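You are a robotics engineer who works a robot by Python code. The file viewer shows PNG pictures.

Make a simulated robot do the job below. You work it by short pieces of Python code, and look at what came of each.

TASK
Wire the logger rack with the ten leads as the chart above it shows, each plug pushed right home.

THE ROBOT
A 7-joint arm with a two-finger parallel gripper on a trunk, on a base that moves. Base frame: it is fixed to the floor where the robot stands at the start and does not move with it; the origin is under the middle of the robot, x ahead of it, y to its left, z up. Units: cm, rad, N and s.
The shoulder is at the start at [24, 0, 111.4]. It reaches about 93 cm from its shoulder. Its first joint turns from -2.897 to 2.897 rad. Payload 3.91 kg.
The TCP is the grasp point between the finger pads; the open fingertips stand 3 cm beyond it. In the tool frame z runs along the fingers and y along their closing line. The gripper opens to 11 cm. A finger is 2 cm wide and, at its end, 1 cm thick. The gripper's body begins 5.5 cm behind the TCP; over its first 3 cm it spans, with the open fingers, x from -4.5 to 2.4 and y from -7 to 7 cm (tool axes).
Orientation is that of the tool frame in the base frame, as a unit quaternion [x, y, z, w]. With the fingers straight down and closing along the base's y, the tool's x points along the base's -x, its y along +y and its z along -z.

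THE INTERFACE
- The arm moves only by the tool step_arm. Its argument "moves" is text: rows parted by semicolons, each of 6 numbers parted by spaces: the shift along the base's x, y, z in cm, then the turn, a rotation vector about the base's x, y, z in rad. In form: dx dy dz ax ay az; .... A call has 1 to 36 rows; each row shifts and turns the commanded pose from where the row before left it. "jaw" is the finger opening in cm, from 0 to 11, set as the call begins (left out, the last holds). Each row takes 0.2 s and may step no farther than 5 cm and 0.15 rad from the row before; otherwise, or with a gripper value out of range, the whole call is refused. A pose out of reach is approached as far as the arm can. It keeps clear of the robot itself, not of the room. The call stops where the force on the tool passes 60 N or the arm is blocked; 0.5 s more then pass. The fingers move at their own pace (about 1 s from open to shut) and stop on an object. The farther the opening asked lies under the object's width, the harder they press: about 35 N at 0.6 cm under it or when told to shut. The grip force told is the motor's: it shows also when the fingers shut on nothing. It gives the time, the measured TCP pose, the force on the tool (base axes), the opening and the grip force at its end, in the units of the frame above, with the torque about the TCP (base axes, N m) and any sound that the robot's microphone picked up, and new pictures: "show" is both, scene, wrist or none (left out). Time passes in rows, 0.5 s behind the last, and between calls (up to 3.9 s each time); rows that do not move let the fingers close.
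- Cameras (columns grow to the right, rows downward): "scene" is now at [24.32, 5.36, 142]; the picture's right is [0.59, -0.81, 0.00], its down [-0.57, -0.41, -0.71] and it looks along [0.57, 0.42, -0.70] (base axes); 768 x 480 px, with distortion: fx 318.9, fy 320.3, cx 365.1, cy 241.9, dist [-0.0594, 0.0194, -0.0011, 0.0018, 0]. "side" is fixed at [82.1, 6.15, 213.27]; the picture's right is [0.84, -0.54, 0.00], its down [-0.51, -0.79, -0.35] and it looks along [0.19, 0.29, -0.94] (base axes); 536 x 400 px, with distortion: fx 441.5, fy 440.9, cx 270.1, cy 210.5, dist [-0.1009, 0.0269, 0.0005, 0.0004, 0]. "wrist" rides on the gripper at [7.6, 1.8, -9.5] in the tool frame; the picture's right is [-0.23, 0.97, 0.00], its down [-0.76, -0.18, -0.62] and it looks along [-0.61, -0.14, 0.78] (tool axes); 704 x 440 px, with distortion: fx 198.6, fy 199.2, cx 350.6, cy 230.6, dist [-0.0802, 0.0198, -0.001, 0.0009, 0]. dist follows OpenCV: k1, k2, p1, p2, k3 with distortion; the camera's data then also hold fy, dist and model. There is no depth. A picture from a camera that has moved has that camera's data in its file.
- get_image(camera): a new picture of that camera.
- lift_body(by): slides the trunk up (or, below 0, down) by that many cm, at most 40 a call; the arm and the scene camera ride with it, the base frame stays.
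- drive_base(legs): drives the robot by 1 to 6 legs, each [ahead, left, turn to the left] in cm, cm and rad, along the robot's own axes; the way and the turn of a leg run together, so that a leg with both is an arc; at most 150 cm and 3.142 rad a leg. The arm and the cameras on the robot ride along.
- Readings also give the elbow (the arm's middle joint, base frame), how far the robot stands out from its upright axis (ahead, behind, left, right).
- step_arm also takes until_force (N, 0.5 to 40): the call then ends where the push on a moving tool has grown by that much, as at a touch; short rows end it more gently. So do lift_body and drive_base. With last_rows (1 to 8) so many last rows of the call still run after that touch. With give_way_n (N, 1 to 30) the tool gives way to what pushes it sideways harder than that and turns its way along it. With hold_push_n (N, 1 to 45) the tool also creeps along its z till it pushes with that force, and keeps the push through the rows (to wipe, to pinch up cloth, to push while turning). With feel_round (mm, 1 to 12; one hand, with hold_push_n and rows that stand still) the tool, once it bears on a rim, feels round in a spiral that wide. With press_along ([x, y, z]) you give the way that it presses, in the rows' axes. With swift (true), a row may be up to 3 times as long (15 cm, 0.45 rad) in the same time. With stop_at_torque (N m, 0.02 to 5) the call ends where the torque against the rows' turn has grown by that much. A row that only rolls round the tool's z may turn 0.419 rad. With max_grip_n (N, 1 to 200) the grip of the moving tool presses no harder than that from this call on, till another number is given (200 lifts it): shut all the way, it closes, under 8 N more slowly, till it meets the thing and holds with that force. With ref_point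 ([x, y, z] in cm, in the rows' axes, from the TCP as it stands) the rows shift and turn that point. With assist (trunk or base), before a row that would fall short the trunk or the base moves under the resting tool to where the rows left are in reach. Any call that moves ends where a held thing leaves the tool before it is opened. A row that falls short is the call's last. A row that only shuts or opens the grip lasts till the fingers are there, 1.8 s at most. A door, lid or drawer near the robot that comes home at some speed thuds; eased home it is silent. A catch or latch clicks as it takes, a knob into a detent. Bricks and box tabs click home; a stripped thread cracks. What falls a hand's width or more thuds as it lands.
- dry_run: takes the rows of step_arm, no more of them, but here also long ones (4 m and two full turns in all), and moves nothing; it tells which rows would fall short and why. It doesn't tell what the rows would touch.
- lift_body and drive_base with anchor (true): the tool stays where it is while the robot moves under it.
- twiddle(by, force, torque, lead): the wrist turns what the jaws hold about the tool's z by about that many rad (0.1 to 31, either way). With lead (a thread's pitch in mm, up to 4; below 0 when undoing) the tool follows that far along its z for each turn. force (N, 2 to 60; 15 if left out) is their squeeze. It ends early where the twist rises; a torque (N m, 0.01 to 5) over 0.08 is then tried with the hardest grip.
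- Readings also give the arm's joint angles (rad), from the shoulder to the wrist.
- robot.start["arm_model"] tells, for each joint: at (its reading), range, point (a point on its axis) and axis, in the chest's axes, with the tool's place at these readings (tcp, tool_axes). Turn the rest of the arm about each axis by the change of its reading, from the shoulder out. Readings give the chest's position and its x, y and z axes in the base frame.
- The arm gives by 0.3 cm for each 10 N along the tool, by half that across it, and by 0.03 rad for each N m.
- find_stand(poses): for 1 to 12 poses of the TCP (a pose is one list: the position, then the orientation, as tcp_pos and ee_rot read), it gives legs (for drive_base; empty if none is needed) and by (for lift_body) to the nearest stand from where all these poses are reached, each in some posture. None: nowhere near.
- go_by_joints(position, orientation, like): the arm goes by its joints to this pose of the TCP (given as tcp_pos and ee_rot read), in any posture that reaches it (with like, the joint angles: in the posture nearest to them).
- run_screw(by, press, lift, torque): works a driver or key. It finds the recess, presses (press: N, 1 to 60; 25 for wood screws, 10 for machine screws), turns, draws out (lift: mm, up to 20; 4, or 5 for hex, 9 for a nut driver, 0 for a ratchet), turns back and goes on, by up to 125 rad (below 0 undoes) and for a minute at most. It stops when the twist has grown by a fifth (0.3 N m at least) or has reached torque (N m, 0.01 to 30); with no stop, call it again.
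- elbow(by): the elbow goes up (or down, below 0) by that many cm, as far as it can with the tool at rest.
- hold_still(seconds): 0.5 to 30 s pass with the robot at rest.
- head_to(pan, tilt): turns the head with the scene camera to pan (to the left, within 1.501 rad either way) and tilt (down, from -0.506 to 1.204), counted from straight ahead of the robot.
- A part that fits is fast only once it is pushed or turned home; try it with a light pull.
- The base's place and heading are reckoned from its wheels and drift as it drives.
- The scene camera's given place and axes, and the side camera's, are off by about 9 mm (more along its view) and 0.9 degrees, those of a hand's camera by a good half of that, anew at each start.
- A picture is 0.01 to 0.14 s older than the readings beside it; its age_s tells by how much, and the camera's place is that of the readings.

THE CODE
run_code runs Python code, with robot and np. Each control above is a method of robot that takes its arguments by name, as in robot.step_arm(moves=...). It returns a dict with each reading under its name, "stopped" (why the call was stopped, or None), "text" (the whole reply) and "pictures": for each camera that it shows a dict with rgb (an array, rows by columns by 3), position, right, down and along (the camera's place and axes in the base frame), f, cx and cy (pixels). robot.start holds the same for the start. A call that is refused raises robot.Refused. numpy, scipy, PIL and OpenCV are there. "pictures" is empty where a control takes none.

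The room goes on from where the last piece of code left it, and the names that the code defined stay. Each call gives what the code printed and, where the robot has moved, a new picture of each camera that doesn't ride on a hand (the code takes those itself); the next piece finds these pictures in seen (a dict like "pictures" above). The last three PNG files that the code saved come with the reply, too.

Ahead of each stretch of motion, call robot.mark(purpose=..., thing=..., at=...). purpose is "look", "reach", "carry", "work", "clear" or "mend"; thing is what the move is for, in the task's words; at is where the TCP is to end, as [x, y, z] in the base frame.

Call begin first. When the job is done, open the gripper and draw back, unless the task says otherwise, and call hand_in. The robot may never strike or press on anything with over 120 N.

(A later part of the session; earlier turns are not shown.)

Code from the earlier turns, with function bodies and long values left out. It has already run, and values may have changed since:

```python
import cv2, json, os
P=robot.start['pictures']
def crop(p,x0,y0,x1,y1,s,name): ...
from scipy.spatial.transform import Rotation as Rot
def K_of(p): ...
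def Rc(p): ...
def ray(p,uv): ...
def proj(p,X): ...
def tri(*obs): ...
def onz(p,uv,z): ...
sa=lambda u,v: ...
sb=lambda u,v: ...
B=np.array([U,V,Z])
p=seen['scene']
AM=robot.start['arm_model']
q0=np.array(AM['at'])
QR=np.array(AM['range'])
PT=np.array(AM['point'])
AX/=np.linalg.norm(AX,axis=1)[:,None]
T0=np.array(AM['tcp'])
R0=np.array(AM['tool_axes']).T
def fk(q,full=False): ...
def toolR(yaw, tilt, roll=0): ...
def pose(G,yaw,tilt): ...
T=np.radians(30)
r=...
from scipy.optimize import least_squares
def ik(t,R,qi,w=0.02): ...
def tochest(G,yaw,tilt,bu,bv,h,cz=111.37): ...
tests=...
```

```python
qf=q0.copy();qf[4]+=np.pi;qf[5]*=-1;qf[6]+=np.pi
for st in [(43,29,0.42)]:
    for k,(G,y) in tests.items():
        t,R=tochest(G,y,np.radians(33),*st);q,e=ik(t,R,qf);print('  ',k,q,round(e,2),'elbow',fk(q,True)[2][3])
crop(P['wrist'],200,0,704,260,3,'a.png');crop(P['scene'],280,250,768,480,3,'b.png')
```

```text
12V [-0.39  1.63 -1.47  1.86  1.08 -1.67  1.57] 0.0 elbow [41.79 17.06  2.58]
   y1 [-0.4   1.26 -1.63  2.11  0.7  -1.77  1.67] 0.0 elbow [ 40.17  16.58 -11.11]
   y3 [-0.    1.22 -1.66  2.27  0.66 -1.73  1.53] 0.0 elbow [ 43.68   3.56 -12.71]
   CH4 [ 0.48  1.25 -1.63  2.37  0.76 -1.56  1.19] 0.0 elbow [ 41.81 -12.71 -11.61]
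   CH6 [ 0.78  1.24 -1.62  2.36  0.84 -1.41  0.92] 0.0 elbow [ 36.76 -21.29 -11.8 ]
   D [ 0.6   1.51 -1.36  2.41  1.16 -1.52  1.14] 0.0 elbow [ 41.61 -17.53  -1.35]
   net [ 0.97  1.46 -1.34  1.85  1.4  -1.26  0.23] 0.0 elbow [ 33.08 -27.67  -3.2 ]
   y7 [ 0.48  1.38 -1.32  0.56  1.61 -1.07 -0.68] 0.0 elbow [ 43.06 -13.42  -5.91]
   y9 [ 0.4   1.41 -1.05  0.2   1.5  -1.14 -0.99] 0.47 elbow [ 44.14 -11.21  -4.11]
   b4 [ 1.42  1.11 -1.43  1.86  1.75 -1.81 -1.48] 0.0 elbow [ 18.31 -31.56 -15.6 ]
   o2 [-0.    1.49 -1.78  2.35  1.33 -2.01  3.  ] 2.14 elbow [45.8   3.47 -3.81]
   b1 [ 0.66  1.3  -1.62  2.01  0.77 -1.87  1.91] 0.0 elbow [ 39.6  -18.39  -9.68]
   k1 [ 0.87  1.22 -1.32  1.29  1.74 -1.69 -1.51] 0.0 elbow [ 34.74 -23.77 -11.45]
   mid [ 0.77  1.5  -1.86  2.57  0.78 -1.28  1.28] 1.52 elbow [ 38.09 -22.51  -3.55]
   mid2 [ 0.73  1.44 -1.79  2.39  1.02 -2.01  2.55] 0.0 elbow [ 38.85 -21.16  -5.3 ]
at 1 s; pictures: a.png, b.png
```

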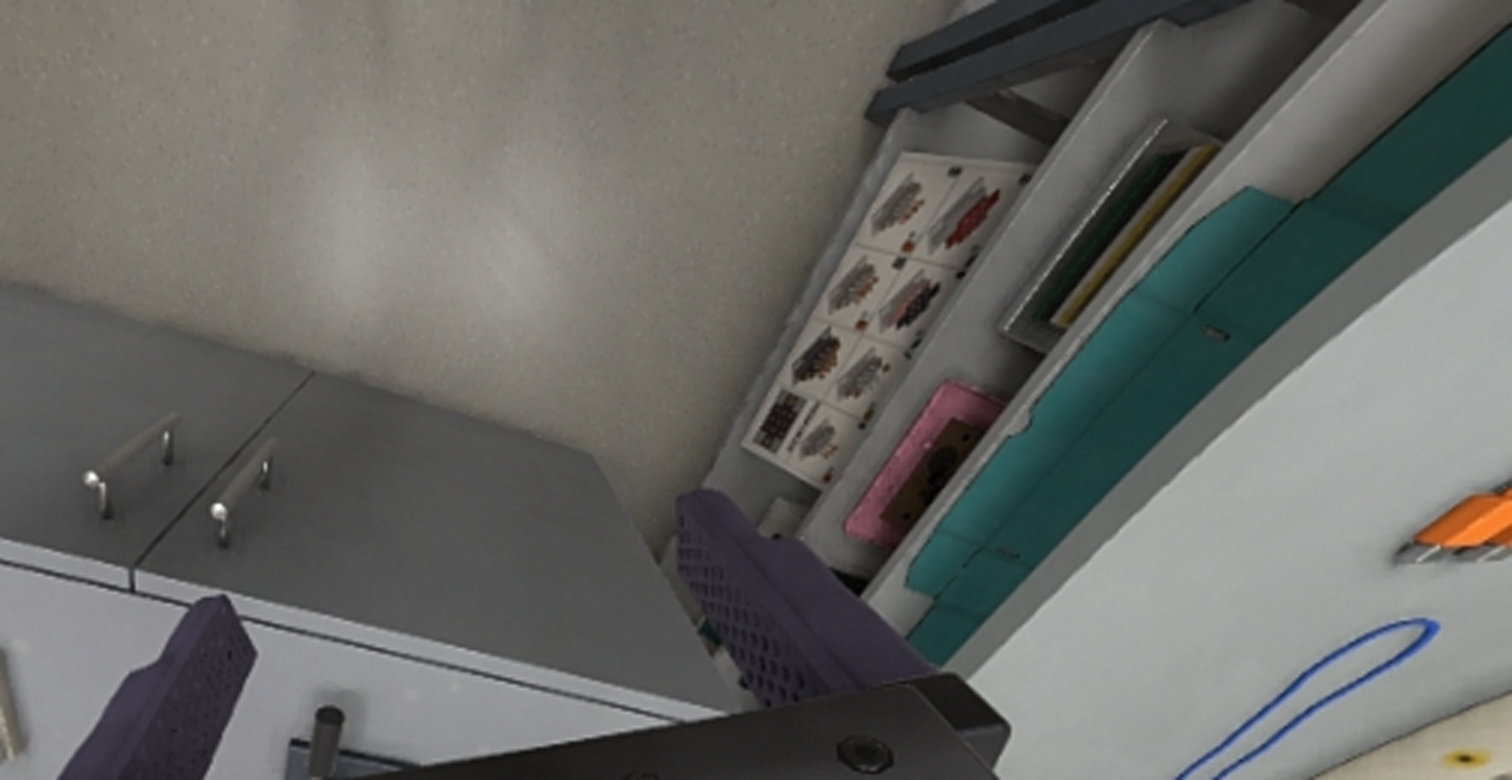

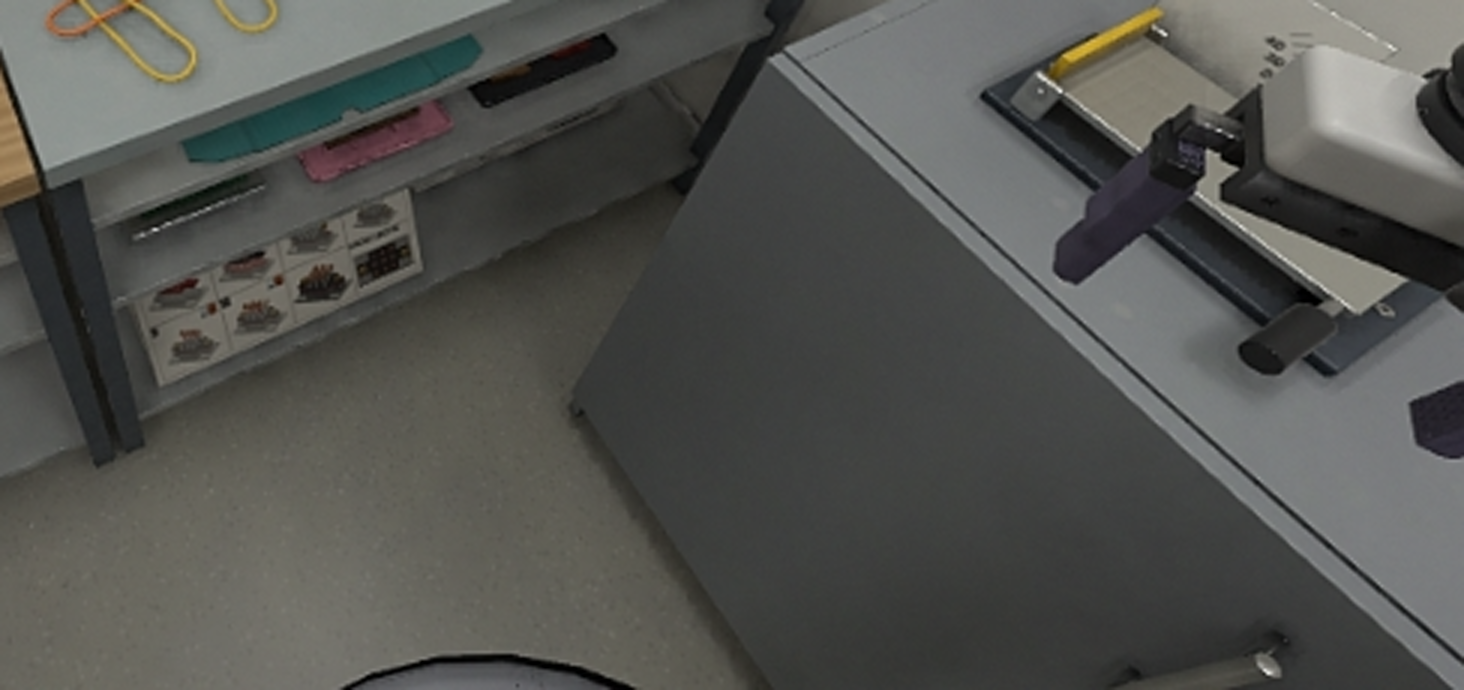

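```python
wa=lambda u,v:(200+(u+.5)/3-.5,(v+.5)/3-.5)
sc=lambda u,v:(280+(u+.5)/3-.5,250+(v+.5)/3-.5)
for k,(a,b) in {'legR':((866,116),(144,445)),'cabbot':((591,455),(571,400)),'sheet':((902,152),(160,386)),'sheet2':((742,442),(423,272)),'handle':((219,511),(1268,663)),'pink':((945,381),(313,182))}.items():
    X,e=tri((P['wrist'],wa(*a)),(P['scene'],sc(*b)));print(k,B@X,e)
print(B@onz(P['wrist'],wa(866,116),0),B@onz(P['wrist'],wa(591,455),3),B@onz(P['wrist'],wa(314,372),3),B@onz(P['wrist'],wa(135,567),81))
for G in [(104,104,83.5),(106,106,83.5),(108,108,83.5),(110,108,83.5),(112,103,83.5),(114,103,83.5),(70,116,100),(70,120,100),(70,124,100),(120,70,100),(125,70,100),(130,70,100)]:
    r=robot.find_stand(poses=[pose(G,0,np.radians(33))]);l=r.get('legs')
    print(G,r['text'].replace('\n',' '), None if not l else B@np.array([l[0][0],l[0][1],0]))
```

```text
legR [23.79 66.25  2.36] [0.81, 0.81]
cabbot [78.7  45.03 10.31] [0.48, 0.48]
sheet [27.99 69.04 12.13] [0.93, 0.93]
sheet2 [68.42 67.99 14.17] [1.0, 1.0]
handle [73.03  2.19 79.74] [0.09, 0.09]
pink [51.15 72.09 42.86] [0.96, 0.96]
[22.98 66.48  0.  ] [80.13 46.75  3.  ] [80.48 -5.21  3.  ] [77.89 -2.86 81.  ]
(104, 104, 83.5) legs: None by: None None
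(106, 106, 83.5) legs: None by: None None
(108, 108, 83.5) legs: None by: None None
(110, 108, 83.5) legs: None by: None None
(112, 103, 83.5) legs: None by: None None
(114, 103, 83.5) legs: None by: None None
(70, 116, 100) legs: [[45.0, 7.5, 0.0], [0.0, 0.0, 0.524]] by: 0.0 [35.5  28.65  0.  ]
(70, 120, 100) legs: [[45.0, 7.5, 0.0], [0.0, 0.0, 0.524]] by: 0.0 [35.5  28.65  0.  ]
(70, 124, 100) legs: [[45.0, 7.5, 0.0], [0.0, 0.0, 0.524]] by: 0.0 [35.5  28.65  0.  ]
(120, 70, 100) legs: [[45.0, -7.5, 0.0]] by: 0.0 [42.88 15.59  0.  ]
(125, 70, 100) legs: [[45.0, -7.5, 0.0]] by: 0.0 [42.88 15.59  0.  ]
(130, 70, 100) legs: None by: None None
at 1 s; pictures: scene, side
```

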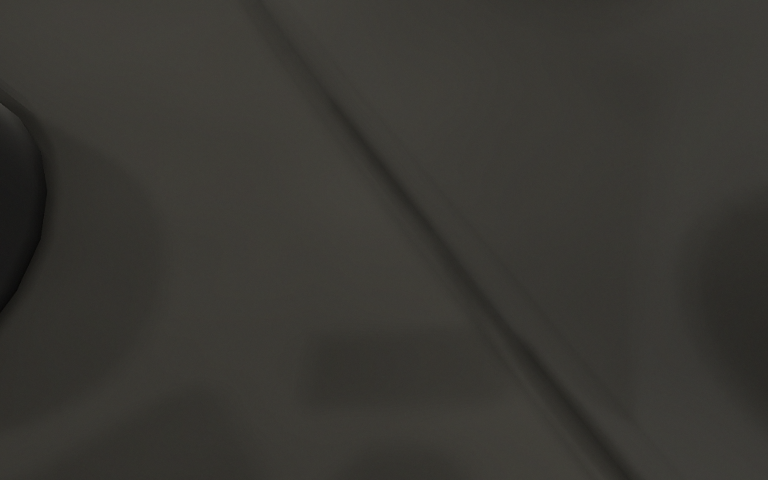

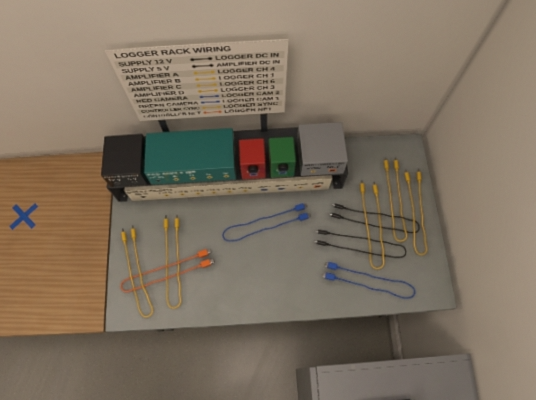

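```python
robot.mark(purpose="reach",thing="leads on the bench",at=[104,17.6,106.9])
robot.head_to(pan=0.3,tilt=0.75)
r=robot.drive_base(legs=[[12,0,0.65],[20.75,-27.1,0]])
print(r['text'])
```

```text
t: 7.3
tcp_pos: [103.87, 19.32, 106.9]
ee_rot: [-0.326, 0.945, 0.0, 0.0]
contact_force: [-0.6, 0.9, 0.0]
moment: [-0.01, 0.03, 0.0]
width: 10.99
grasp_force: 0.0
joint angles: [1.447, 1.674, -1.199, 2.007, -1.312, 1.859, -2.525]
elbow: [90.84, -12.66, 116.3]
trunk travel left (down, up): [-62.9, 5.3]
robot x, y, heading: [44.3, -4.24, 0.663]
stands out: [66.6, 34.0, 34.0, 41.7]
chest position: [55.24, 4.08, 111.53]
chest axes: [[0.7872, 0.6167, 0.0002], [-0.6167, 0.7872, -0.0001], [-0.0002, -0.0001, 1.0]]
head pan, tilt: [0.302, 0.75]
at 7 s; pictures: scene, side
```

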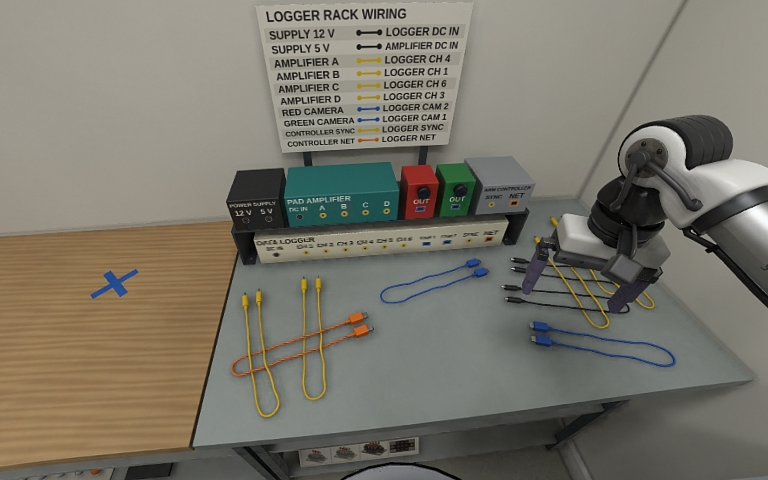

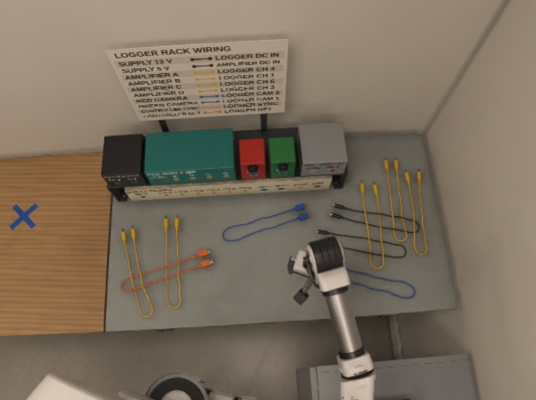

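```python
S1=seen['scene'];D1=seen['side'];last=r
w=robot.get_image(camera='wrist');print(w.keys());W1=w['pictures']['wrist']
crop(S1,220,0,560,280,4,'a.png');crop(S1,500,100,768,380,4.5,'b.png');crop(W1,0,0,704,440,2,'c.png')
print({a:b for a,b in W1.items() if a!='rgb'})
```

```text
dict_keys(['stopped', 'text', 'taken', 'pictures'])
{'position': array([ 96.87,  16.19, 116.48]), 'right': array([-0.42,  0.91,  0.  ]), 'down': array([0.71, 0.33, 0.62]), 'along': array([ 0.57,  0.26, -0.78]), 'f': 198.6, 'cx': 350.6, 'cy': 230.6, 'fy': 199.2, 'dist': array([-0.08,  0.02, -0.  ,  0.  ,  0.  ]), 'model': 'radial', 'age_s': 0.04}
at 7 s; pictures: a.png, b.png, c.png
```

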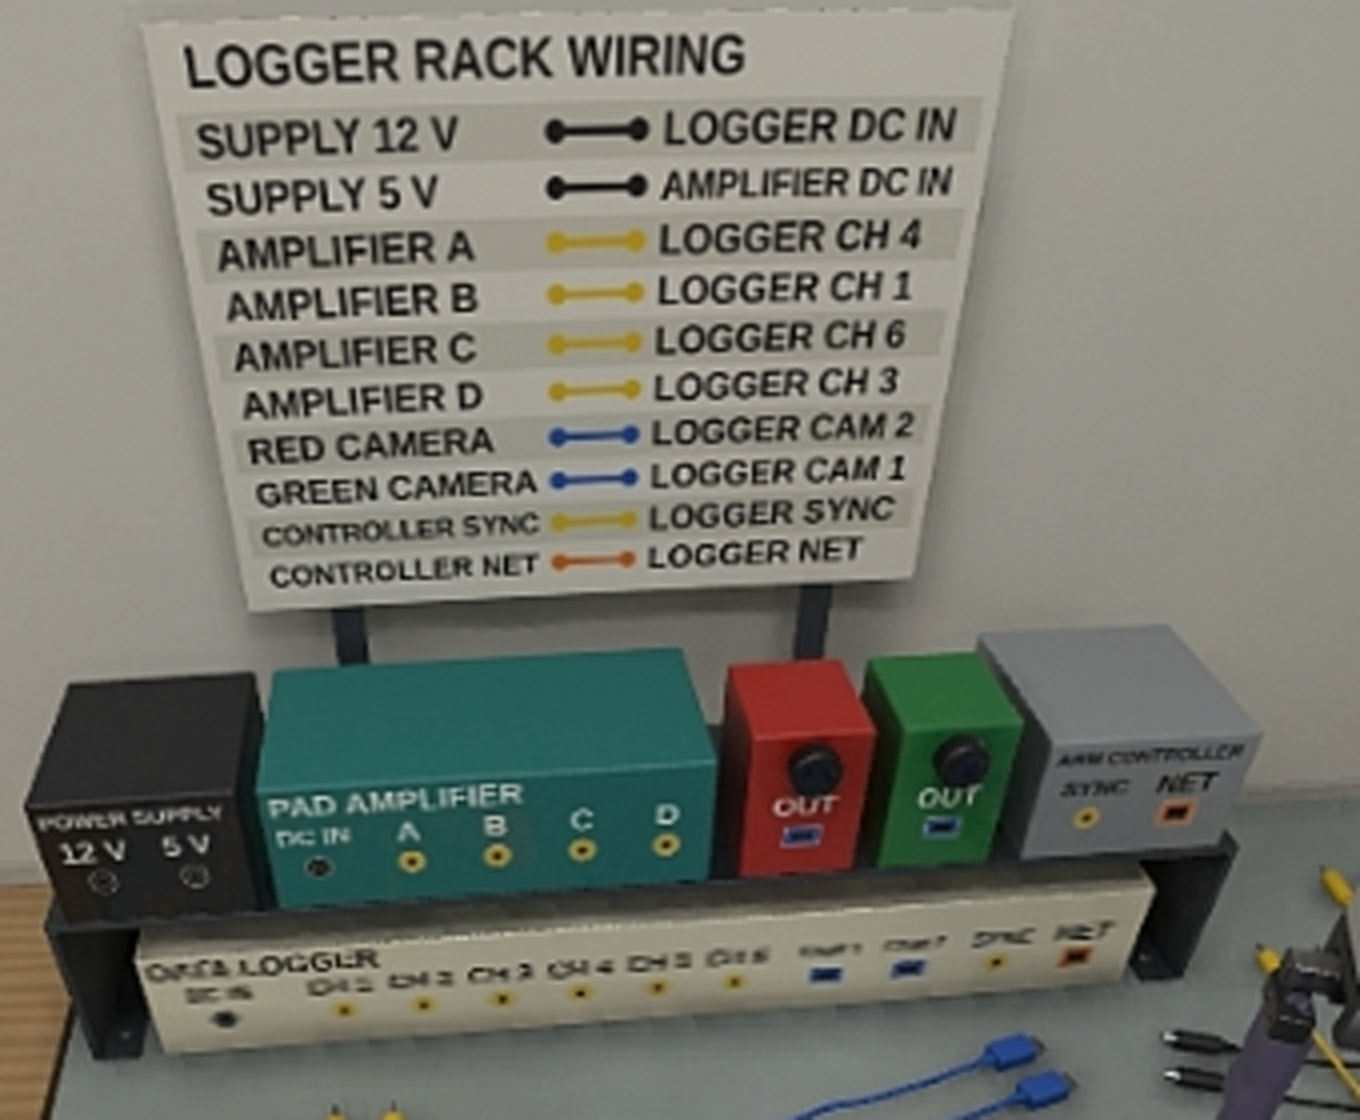

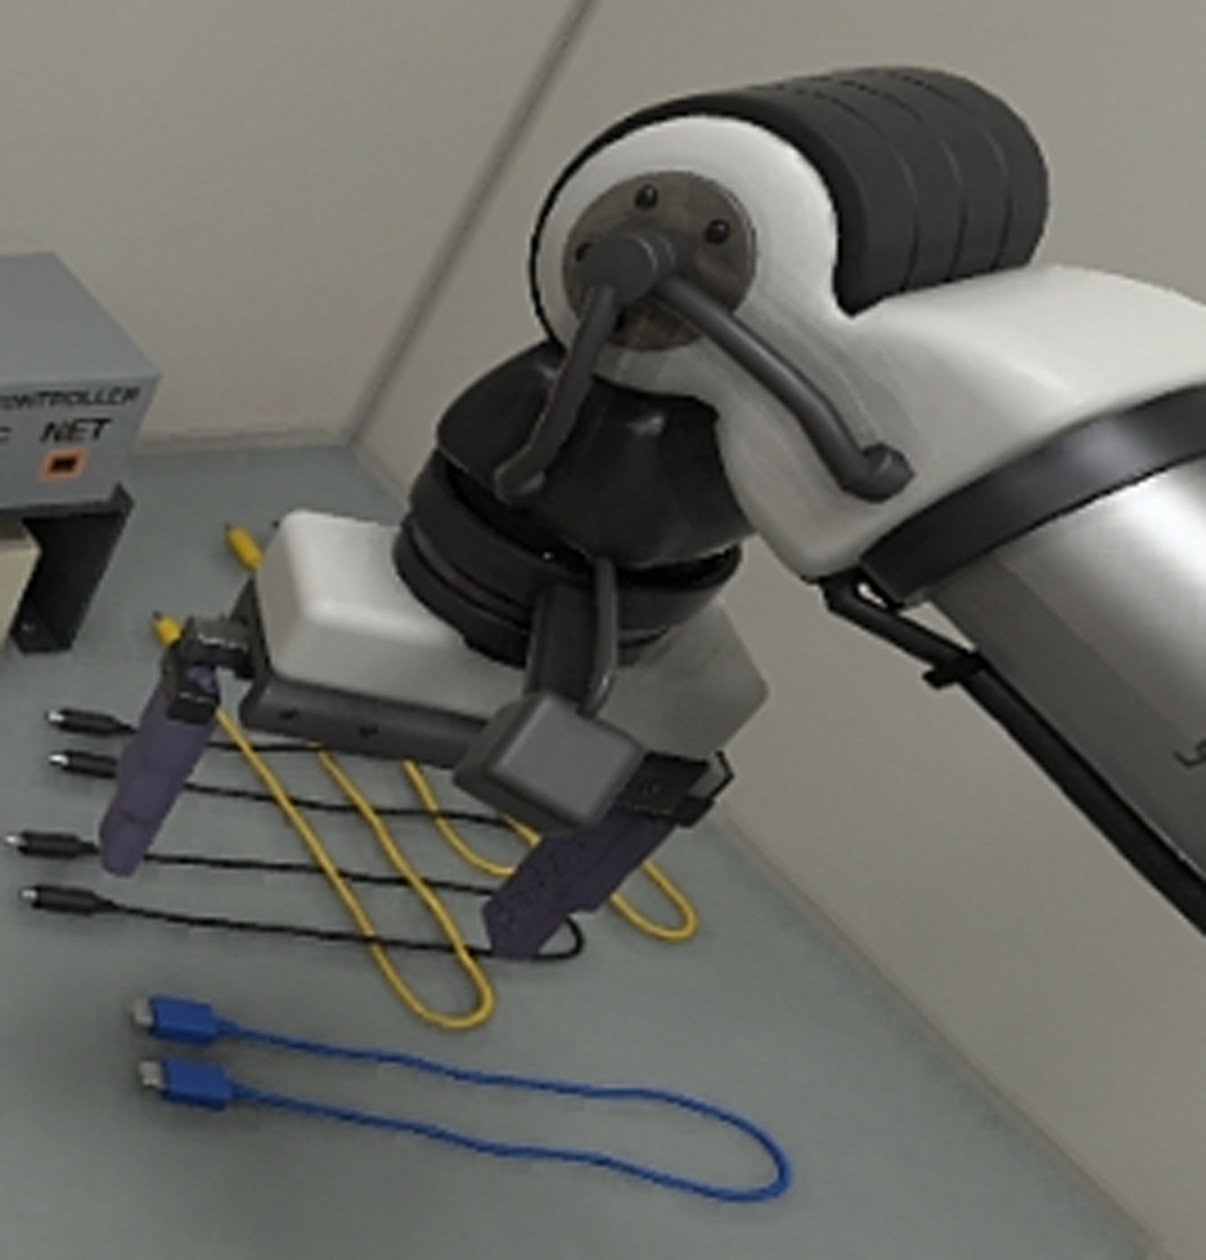

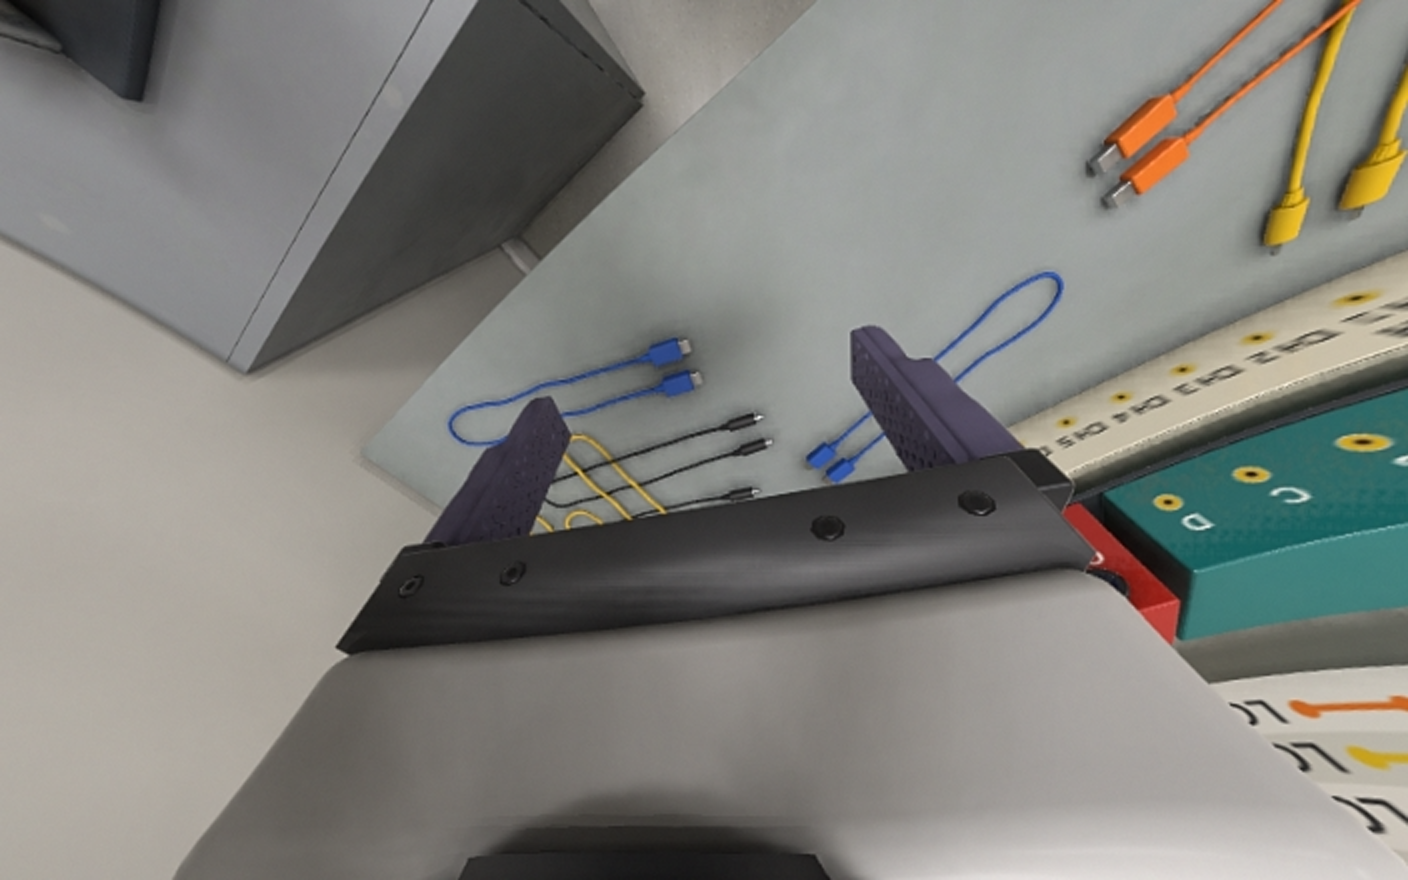

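```python
np.set_printoptions(precision=3,suppress=True,linewidth=170)
from scipy.interpolate import CubicSpline
TILT=np.radians(32)
class St: pass
st=St();st.r=last;st.log=[];st.W=[]
def upd(r):
    st.r=r;return r
def tool(r=None):
    r=r or st.r
    return B@np.array(r['tcp_pos'],float),B@Rot.from_quat(r['ee_rot']).as_matrix()
def tipF(r=None):
    t,R=tool(r);return t+3*R[:,2]
def ytr(R):
    y=R[:,1];yaw=np.arctan2(-y[1],-y[0]);roll=np.arcsin(y[2]);z=Rot.from_rotvec([0,0,-yaw]).as_matrix()@R[:,2]
    return yaw,np.arctan2(z[1],-z[2]),roll
def show(r=None):
    r=r or st.r;t,R=tool(r)
    print('F',tipF(r),'ytr',np.array(ytr(R)),'f',B@np.array(r['contact_force']),'w',r['width'],'g',r['grasp_force'],'q',r['joint angles'],'stop',r['stopped'],'t',r['t'])
    ex=[l for l in r['text'].split('\n') if not l.startswith(('t:','tcp_pos','ee_rot','contact_force','moment','width','grasp_force','joint angles','elbow','trunk travel','robot x','stands out','chest','head pan'))]
    if ex: print('   ',ex)
def plan(wps,step=4.0,rstep=0.13,ease=True,start=None):
    # wps: list of (F, R) in the bench frame; rounded corners, eased ends
    t,R=start or tool();Fs=[t+3*R[:,2]]+[np.array(w[0],float) for w in wps];Rs=[R]+[w[1] for w in wps]
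    dense=[]
    for i in range(len(wps)):
        rv=Rot.from_matrix(Rs[i+1]@Rs[i].T).as_rotvec()
        c=max(np.linalg.norm(Fs[i+1]-Fs[i]+0)/step,np.linalg.norm(rv)/rstep,0.05);n=max(2,int(np.ceil(c*20)))
        for s in np.arange(n)/n:
            dense.append(np.r_[Fs[i]+s*(Fs[i+1]-Fs[i]),Rot.from_matrix(Rot.from_rotvec(rv*s).as_matrix()@Rs[i]).as_quat()])
    dense.append(np.r_[Fs[-1],Rot.from_matrix(Rs[-1]).as_quat()]);D=np.array(dense)
    for i in range(1,len(D)):
        if D[i,3:]@D[i-1,3:]<0:D[i,3:]*=-1
    k=12;E=np.vstack([np.repeat(D[:1],k,0),D,np.repeat(D[-1:],k,0)])
    if ease:
        E=np.vstack([np.repeat(D[:1],k,0),E,np.repeat(D[-1:],k,0)]);ker=np.ones(2*k+1)/(2*k+1)
        D=np.array([np.convolve(E[:,j],ker,'valid') for j in range(7)]).T
    n=max(1,int(np.ceil((len(D)-1)/20)));idx=np.linspace(0,len(D)-1,n+1)
    Q=np.array([np.interp(idx,np.arange(len(D)),D[:,j]) for j in range(7)]).T
    out=[]
    for q in Q:
        Rq=Rot.from_quat(q[3:]).as_matrix();out.append((q[:3]-3*Rq[:,2],Rq))
    return out
def rows_of(ps):
    rows=[]
    for (a,Ra),(b,Rb) in zip(ps[:-1],ps[1:]):
        rows.append(np.r_[B.T@(b-a),B.T@Rot.from_matrix(Rb@Ra.T).as_rotvec()])
    return rows
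def fmt(rows): return '; '.join(' '.join('%.4f'%x for x in r) for r in rows)
def mark(purpose,thing,F,R):
    robot.mark(purpose=purpose,thing=thing,at=[round(float(x),1) for x in B.T@(np.array(F,float)-3*R[:,2])])
def dry(wps,**k):
    r=robot.dry_run(moves=fmt(rows_of(plan(wps,**k))));return r['text']
def go(wps,step=4.0,rstep=0.13,ease=True,hold=0,**kw):
    rows=rows_of(plan(wps,step,rstep,ease))+[np.zeros(6)]*hold
    assert len(rows)<=36,len(rows)
    r=upd(robot.step_arm(moves=fmt(rows),**kw));show();return r
def wpic():
    p=robot.get_image(camera='wrist')['pictures']['wrist'];p=dict(p);p['r']={k:v for k,v in st.r.items() if k!='pictures'};st.W.append(p);return p
W1=dict(W1);W1['r']=last;st.W.append(W1)
show()
wp=[((56,78,99),toolR(-0.15,np.radians(20)))]
print(dry(wp+[((38.6,86,91),toolR(0,TILT))]))
```

```text
F [ 80.961  67.879 103.9  ] ytr [-0.393  0.     0.   ] f [-0.965  0.489  0.   ] w 10.99 g 0.0 q [1.447, 1.674, -1.199, 2.007, -1.312, 1.859, -2.525] stop None t 7.3
every row is in reach
at 7 s; pictures: scene, side
```

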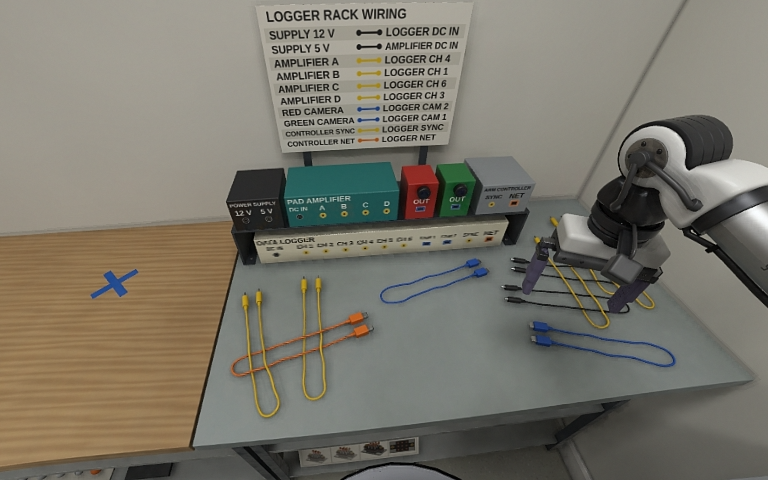

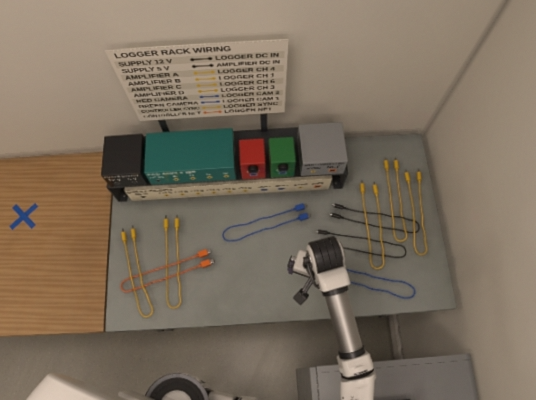

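```python
mark('reach','yellow lead for LOGGER CH 1',(38.6,87,90),toolR(0,TILT))
go([((60,81,98),toolR(-0.1,np.radians(28)))],jaw=2.8)
p=wpic();crop(p,0,0,704,440,2,'c.png')
```

```text
F [60.071 81.204 98.084] ytr [-0.098  0.49  -0.002] f [-0.333  0.386 -0.1  ] w 2.8 g 0.0 q [1.129, 1.731, -1.377, 2.414, -1.745, 1.325, -2.084] stop None t 9.4
    ["joints allow a turn about the tool's z of: [5.236, -0.873]"]
at 9 s; pictures: scene, side, c.png
```

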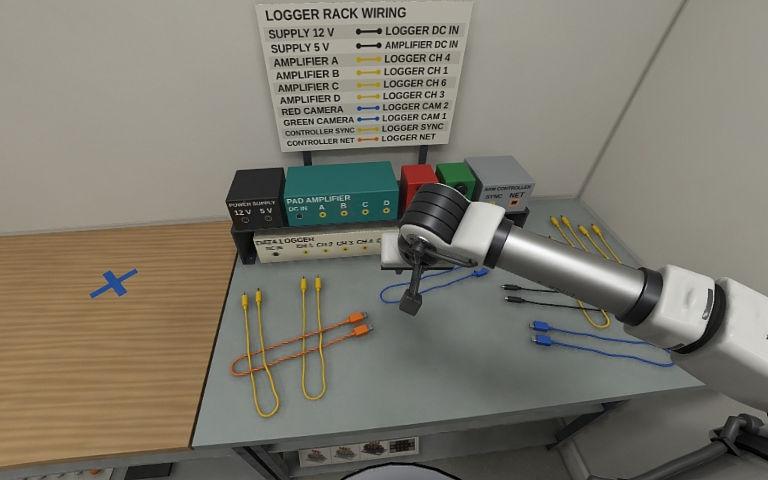

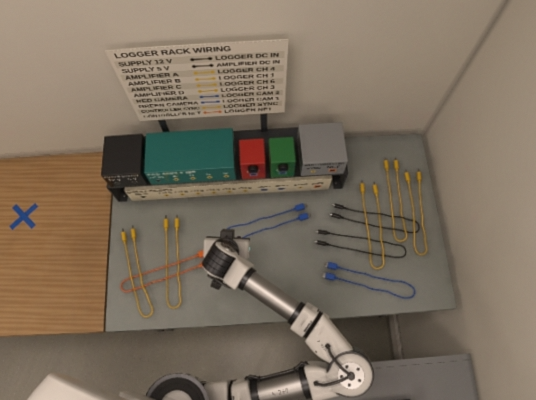

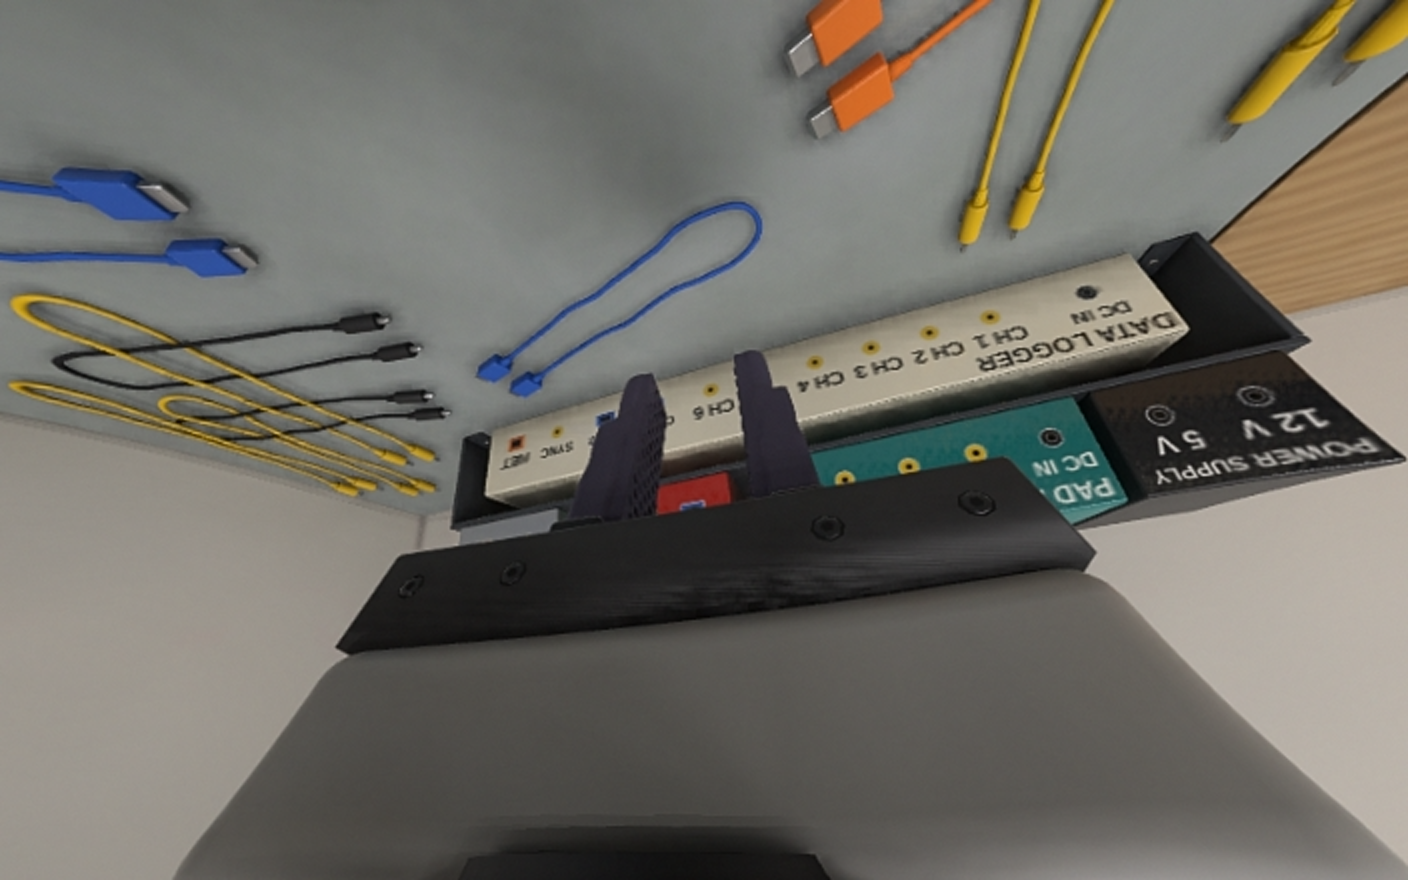

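```python
def cam(p,dl=None):
    # camera in the bench frame, with the mount correction for the wrist camera
    q=dict(p);R=Rc(p)@B.T;o=B@np.array(p['position'],float)
    if dl is not None:
        o=o+R.T@dl[:3];R=Rot.from_rotvec(dl[3:]).as_matrix()@R
    q.update(position=o,right=R[0],down=R[1],along=R[2]);return q
DL=np.zeros(6)
def wc(p): return cam(p,DL)
def yel(im):
    im=im.astype(float);return (np.minimum(im[...,0],im[...,1])-im[...,2])/(im.max(-1)+25)
def ringc(p,uv,rad=7,thr=None):
    Y=yel(p['rgb']);u,v=uv
    for it in range(3):
        x0,y0=int(round(u))-rad,int(round(v))-rad
        if x0<0 or y0<0: return None
        y=Y[y0:y0+2*rad+1,x0:x0+2*rad+1];s=8
        y=cv2.resize(y,None,fx=s,fy=s,interpolation=cv2.INTER_CUBIC)
        bg=np.median(np.r_[y[0],y[-1],y[:,0],y[:,-1]]);mx=np.percentile(y,99)
        if mx-bg<0.15: return None
        m=(y>bg+0.5*(mx-bg)).astype(np.uint8)
        cs,_=cv2.findContours(m,cv2.RETR_EXTERNAL,cv2.CHAIN_APPROX_NONE);c=max(cs,key=len);h=cv2.convexHull(c);M=cv2.moments(h)
        u=x0+(M['m10']/M['m00']+.5)/s-.5;v=y0+(M['m01']/M['m00']+.5)/s-.5
    return np.array([u,v])
h2=lambda u,v:((u+.5)/2-.5,(v+.5)/2-.5)
OBS=[]
for i,d in {0:{'CH1':(1356,298),'CH2':(1258,338),'CH3':(1184,370),'CH4':(1121,397),'CH5':(1066,422),'B':(1363,442),'C':(1251,474),'D':(1167,502)},
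            1:{'CH1':(990,317),'CH2':(929,332),'CH3':(871,347),'CH4':(814,361),'CH6':(710,389),'LSYNC':(557,432),'A':(976,453),'B':(909,466)}}.items():
    for k,uv in d.items():
        c=ringc(st.W[i],h2(*uv),rad=16 if (i==0 and k in('B','CH1','C')) else 10 if i==0 else 7);print(i,k,c,np.array(h2(*uv)));OBS.append((i,k,c))
for k in ['CH1','CH2','CH3','CH4','B']:
    print(k,*tri(*[(wc(st.W[i]),c) for i,kk,c in OBS if kk==k]))
print('y3',tri((wc(st.W[0]),h2(1368,182)),(wc(st.W[1]),h2(1025,208)),(cam(S1),(304,285))))
print('y4',tri((wc(st.W[0]),h2(1286,222)),(wc(st.W[1]),h2(973,223)),(cam(S1),(319,284))))
```

```text
0 CH1 [677.92  149.003] [677.75 148.75]
0 CH2 [628.197 168.808] [628.75 168.75]
0 CH3 [591.128 184.473] [591.75 184.75]
0 CH4 [560.186 198.344] [560.25 198.25]
0 CH5 [532.749 210.866] [532.75 210.75]
0 B [681.419 220.848] [681.25 220.75]
0 C [625.32 236.83] [625.25 236.75]
0 D [583.593 250.772] [583.25 250.75]
1 CH1 [494.604 158.337] [494.75 158.25]
1 CH2 [464.262 166.015] [464.25 165.75]
1 CH3 [434.988 173.582] [435.25 173.25]
1 CH4 [407.034 180.77 ] [406.75 180.25]
1 CH6 [355.106 194.657] [354.75 194.25]
1 LSYNC [278.227 215.742] [278.25 215.75]
1 A [487.587 226.971] [487.75 226.25]
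1 B [454.172 234.512] [454.25 232.75]
CH1 [39.744 98.412 85.407] [0.12, 0.12]
CH2 [44.304 98.772 85.148] [0.1, 0.1]
CH3 [49.023 98.967 85.012] [0.07, 0.07]
CH4 [53.739 99.311 84.772] [0.07, 0.07]
B [49.229 99.119 96.165] [0.1, 0.1]
y3 (array([37.953, 91.944, 82.122]), [0.64, 0.41, 0.9])
y4 (array([41.584, 91.668, 82.453]), [0.59, 0.42, 0.9])
at 9 s; pictures: none, as the robot has not moved
```

```python
go([((42,86,93),toolR(0,TILT)),((38.1,88.8,88),toolR(0,TILT))],step=3.5)
p=wpic();crop(p,0,0,704,440,2,'c.png');crop(p,270,110,490,260,6,'a.png')
```

```text
F [38.078 88.52  87.973] ytr [-0.005  0.557 -0.002] f [-0.677  0.996 -0.3  ] w 2.8 g 0.1 q [0.386, 1.66, -1.712, 2.222, -2.15, 1.363, -1.59] stop None t 11.6
    ["joints allow a turn about the tool's z of: [5.411, -1.571]"]
at 12 s; pictures: scene, side, c.png, a.png
```

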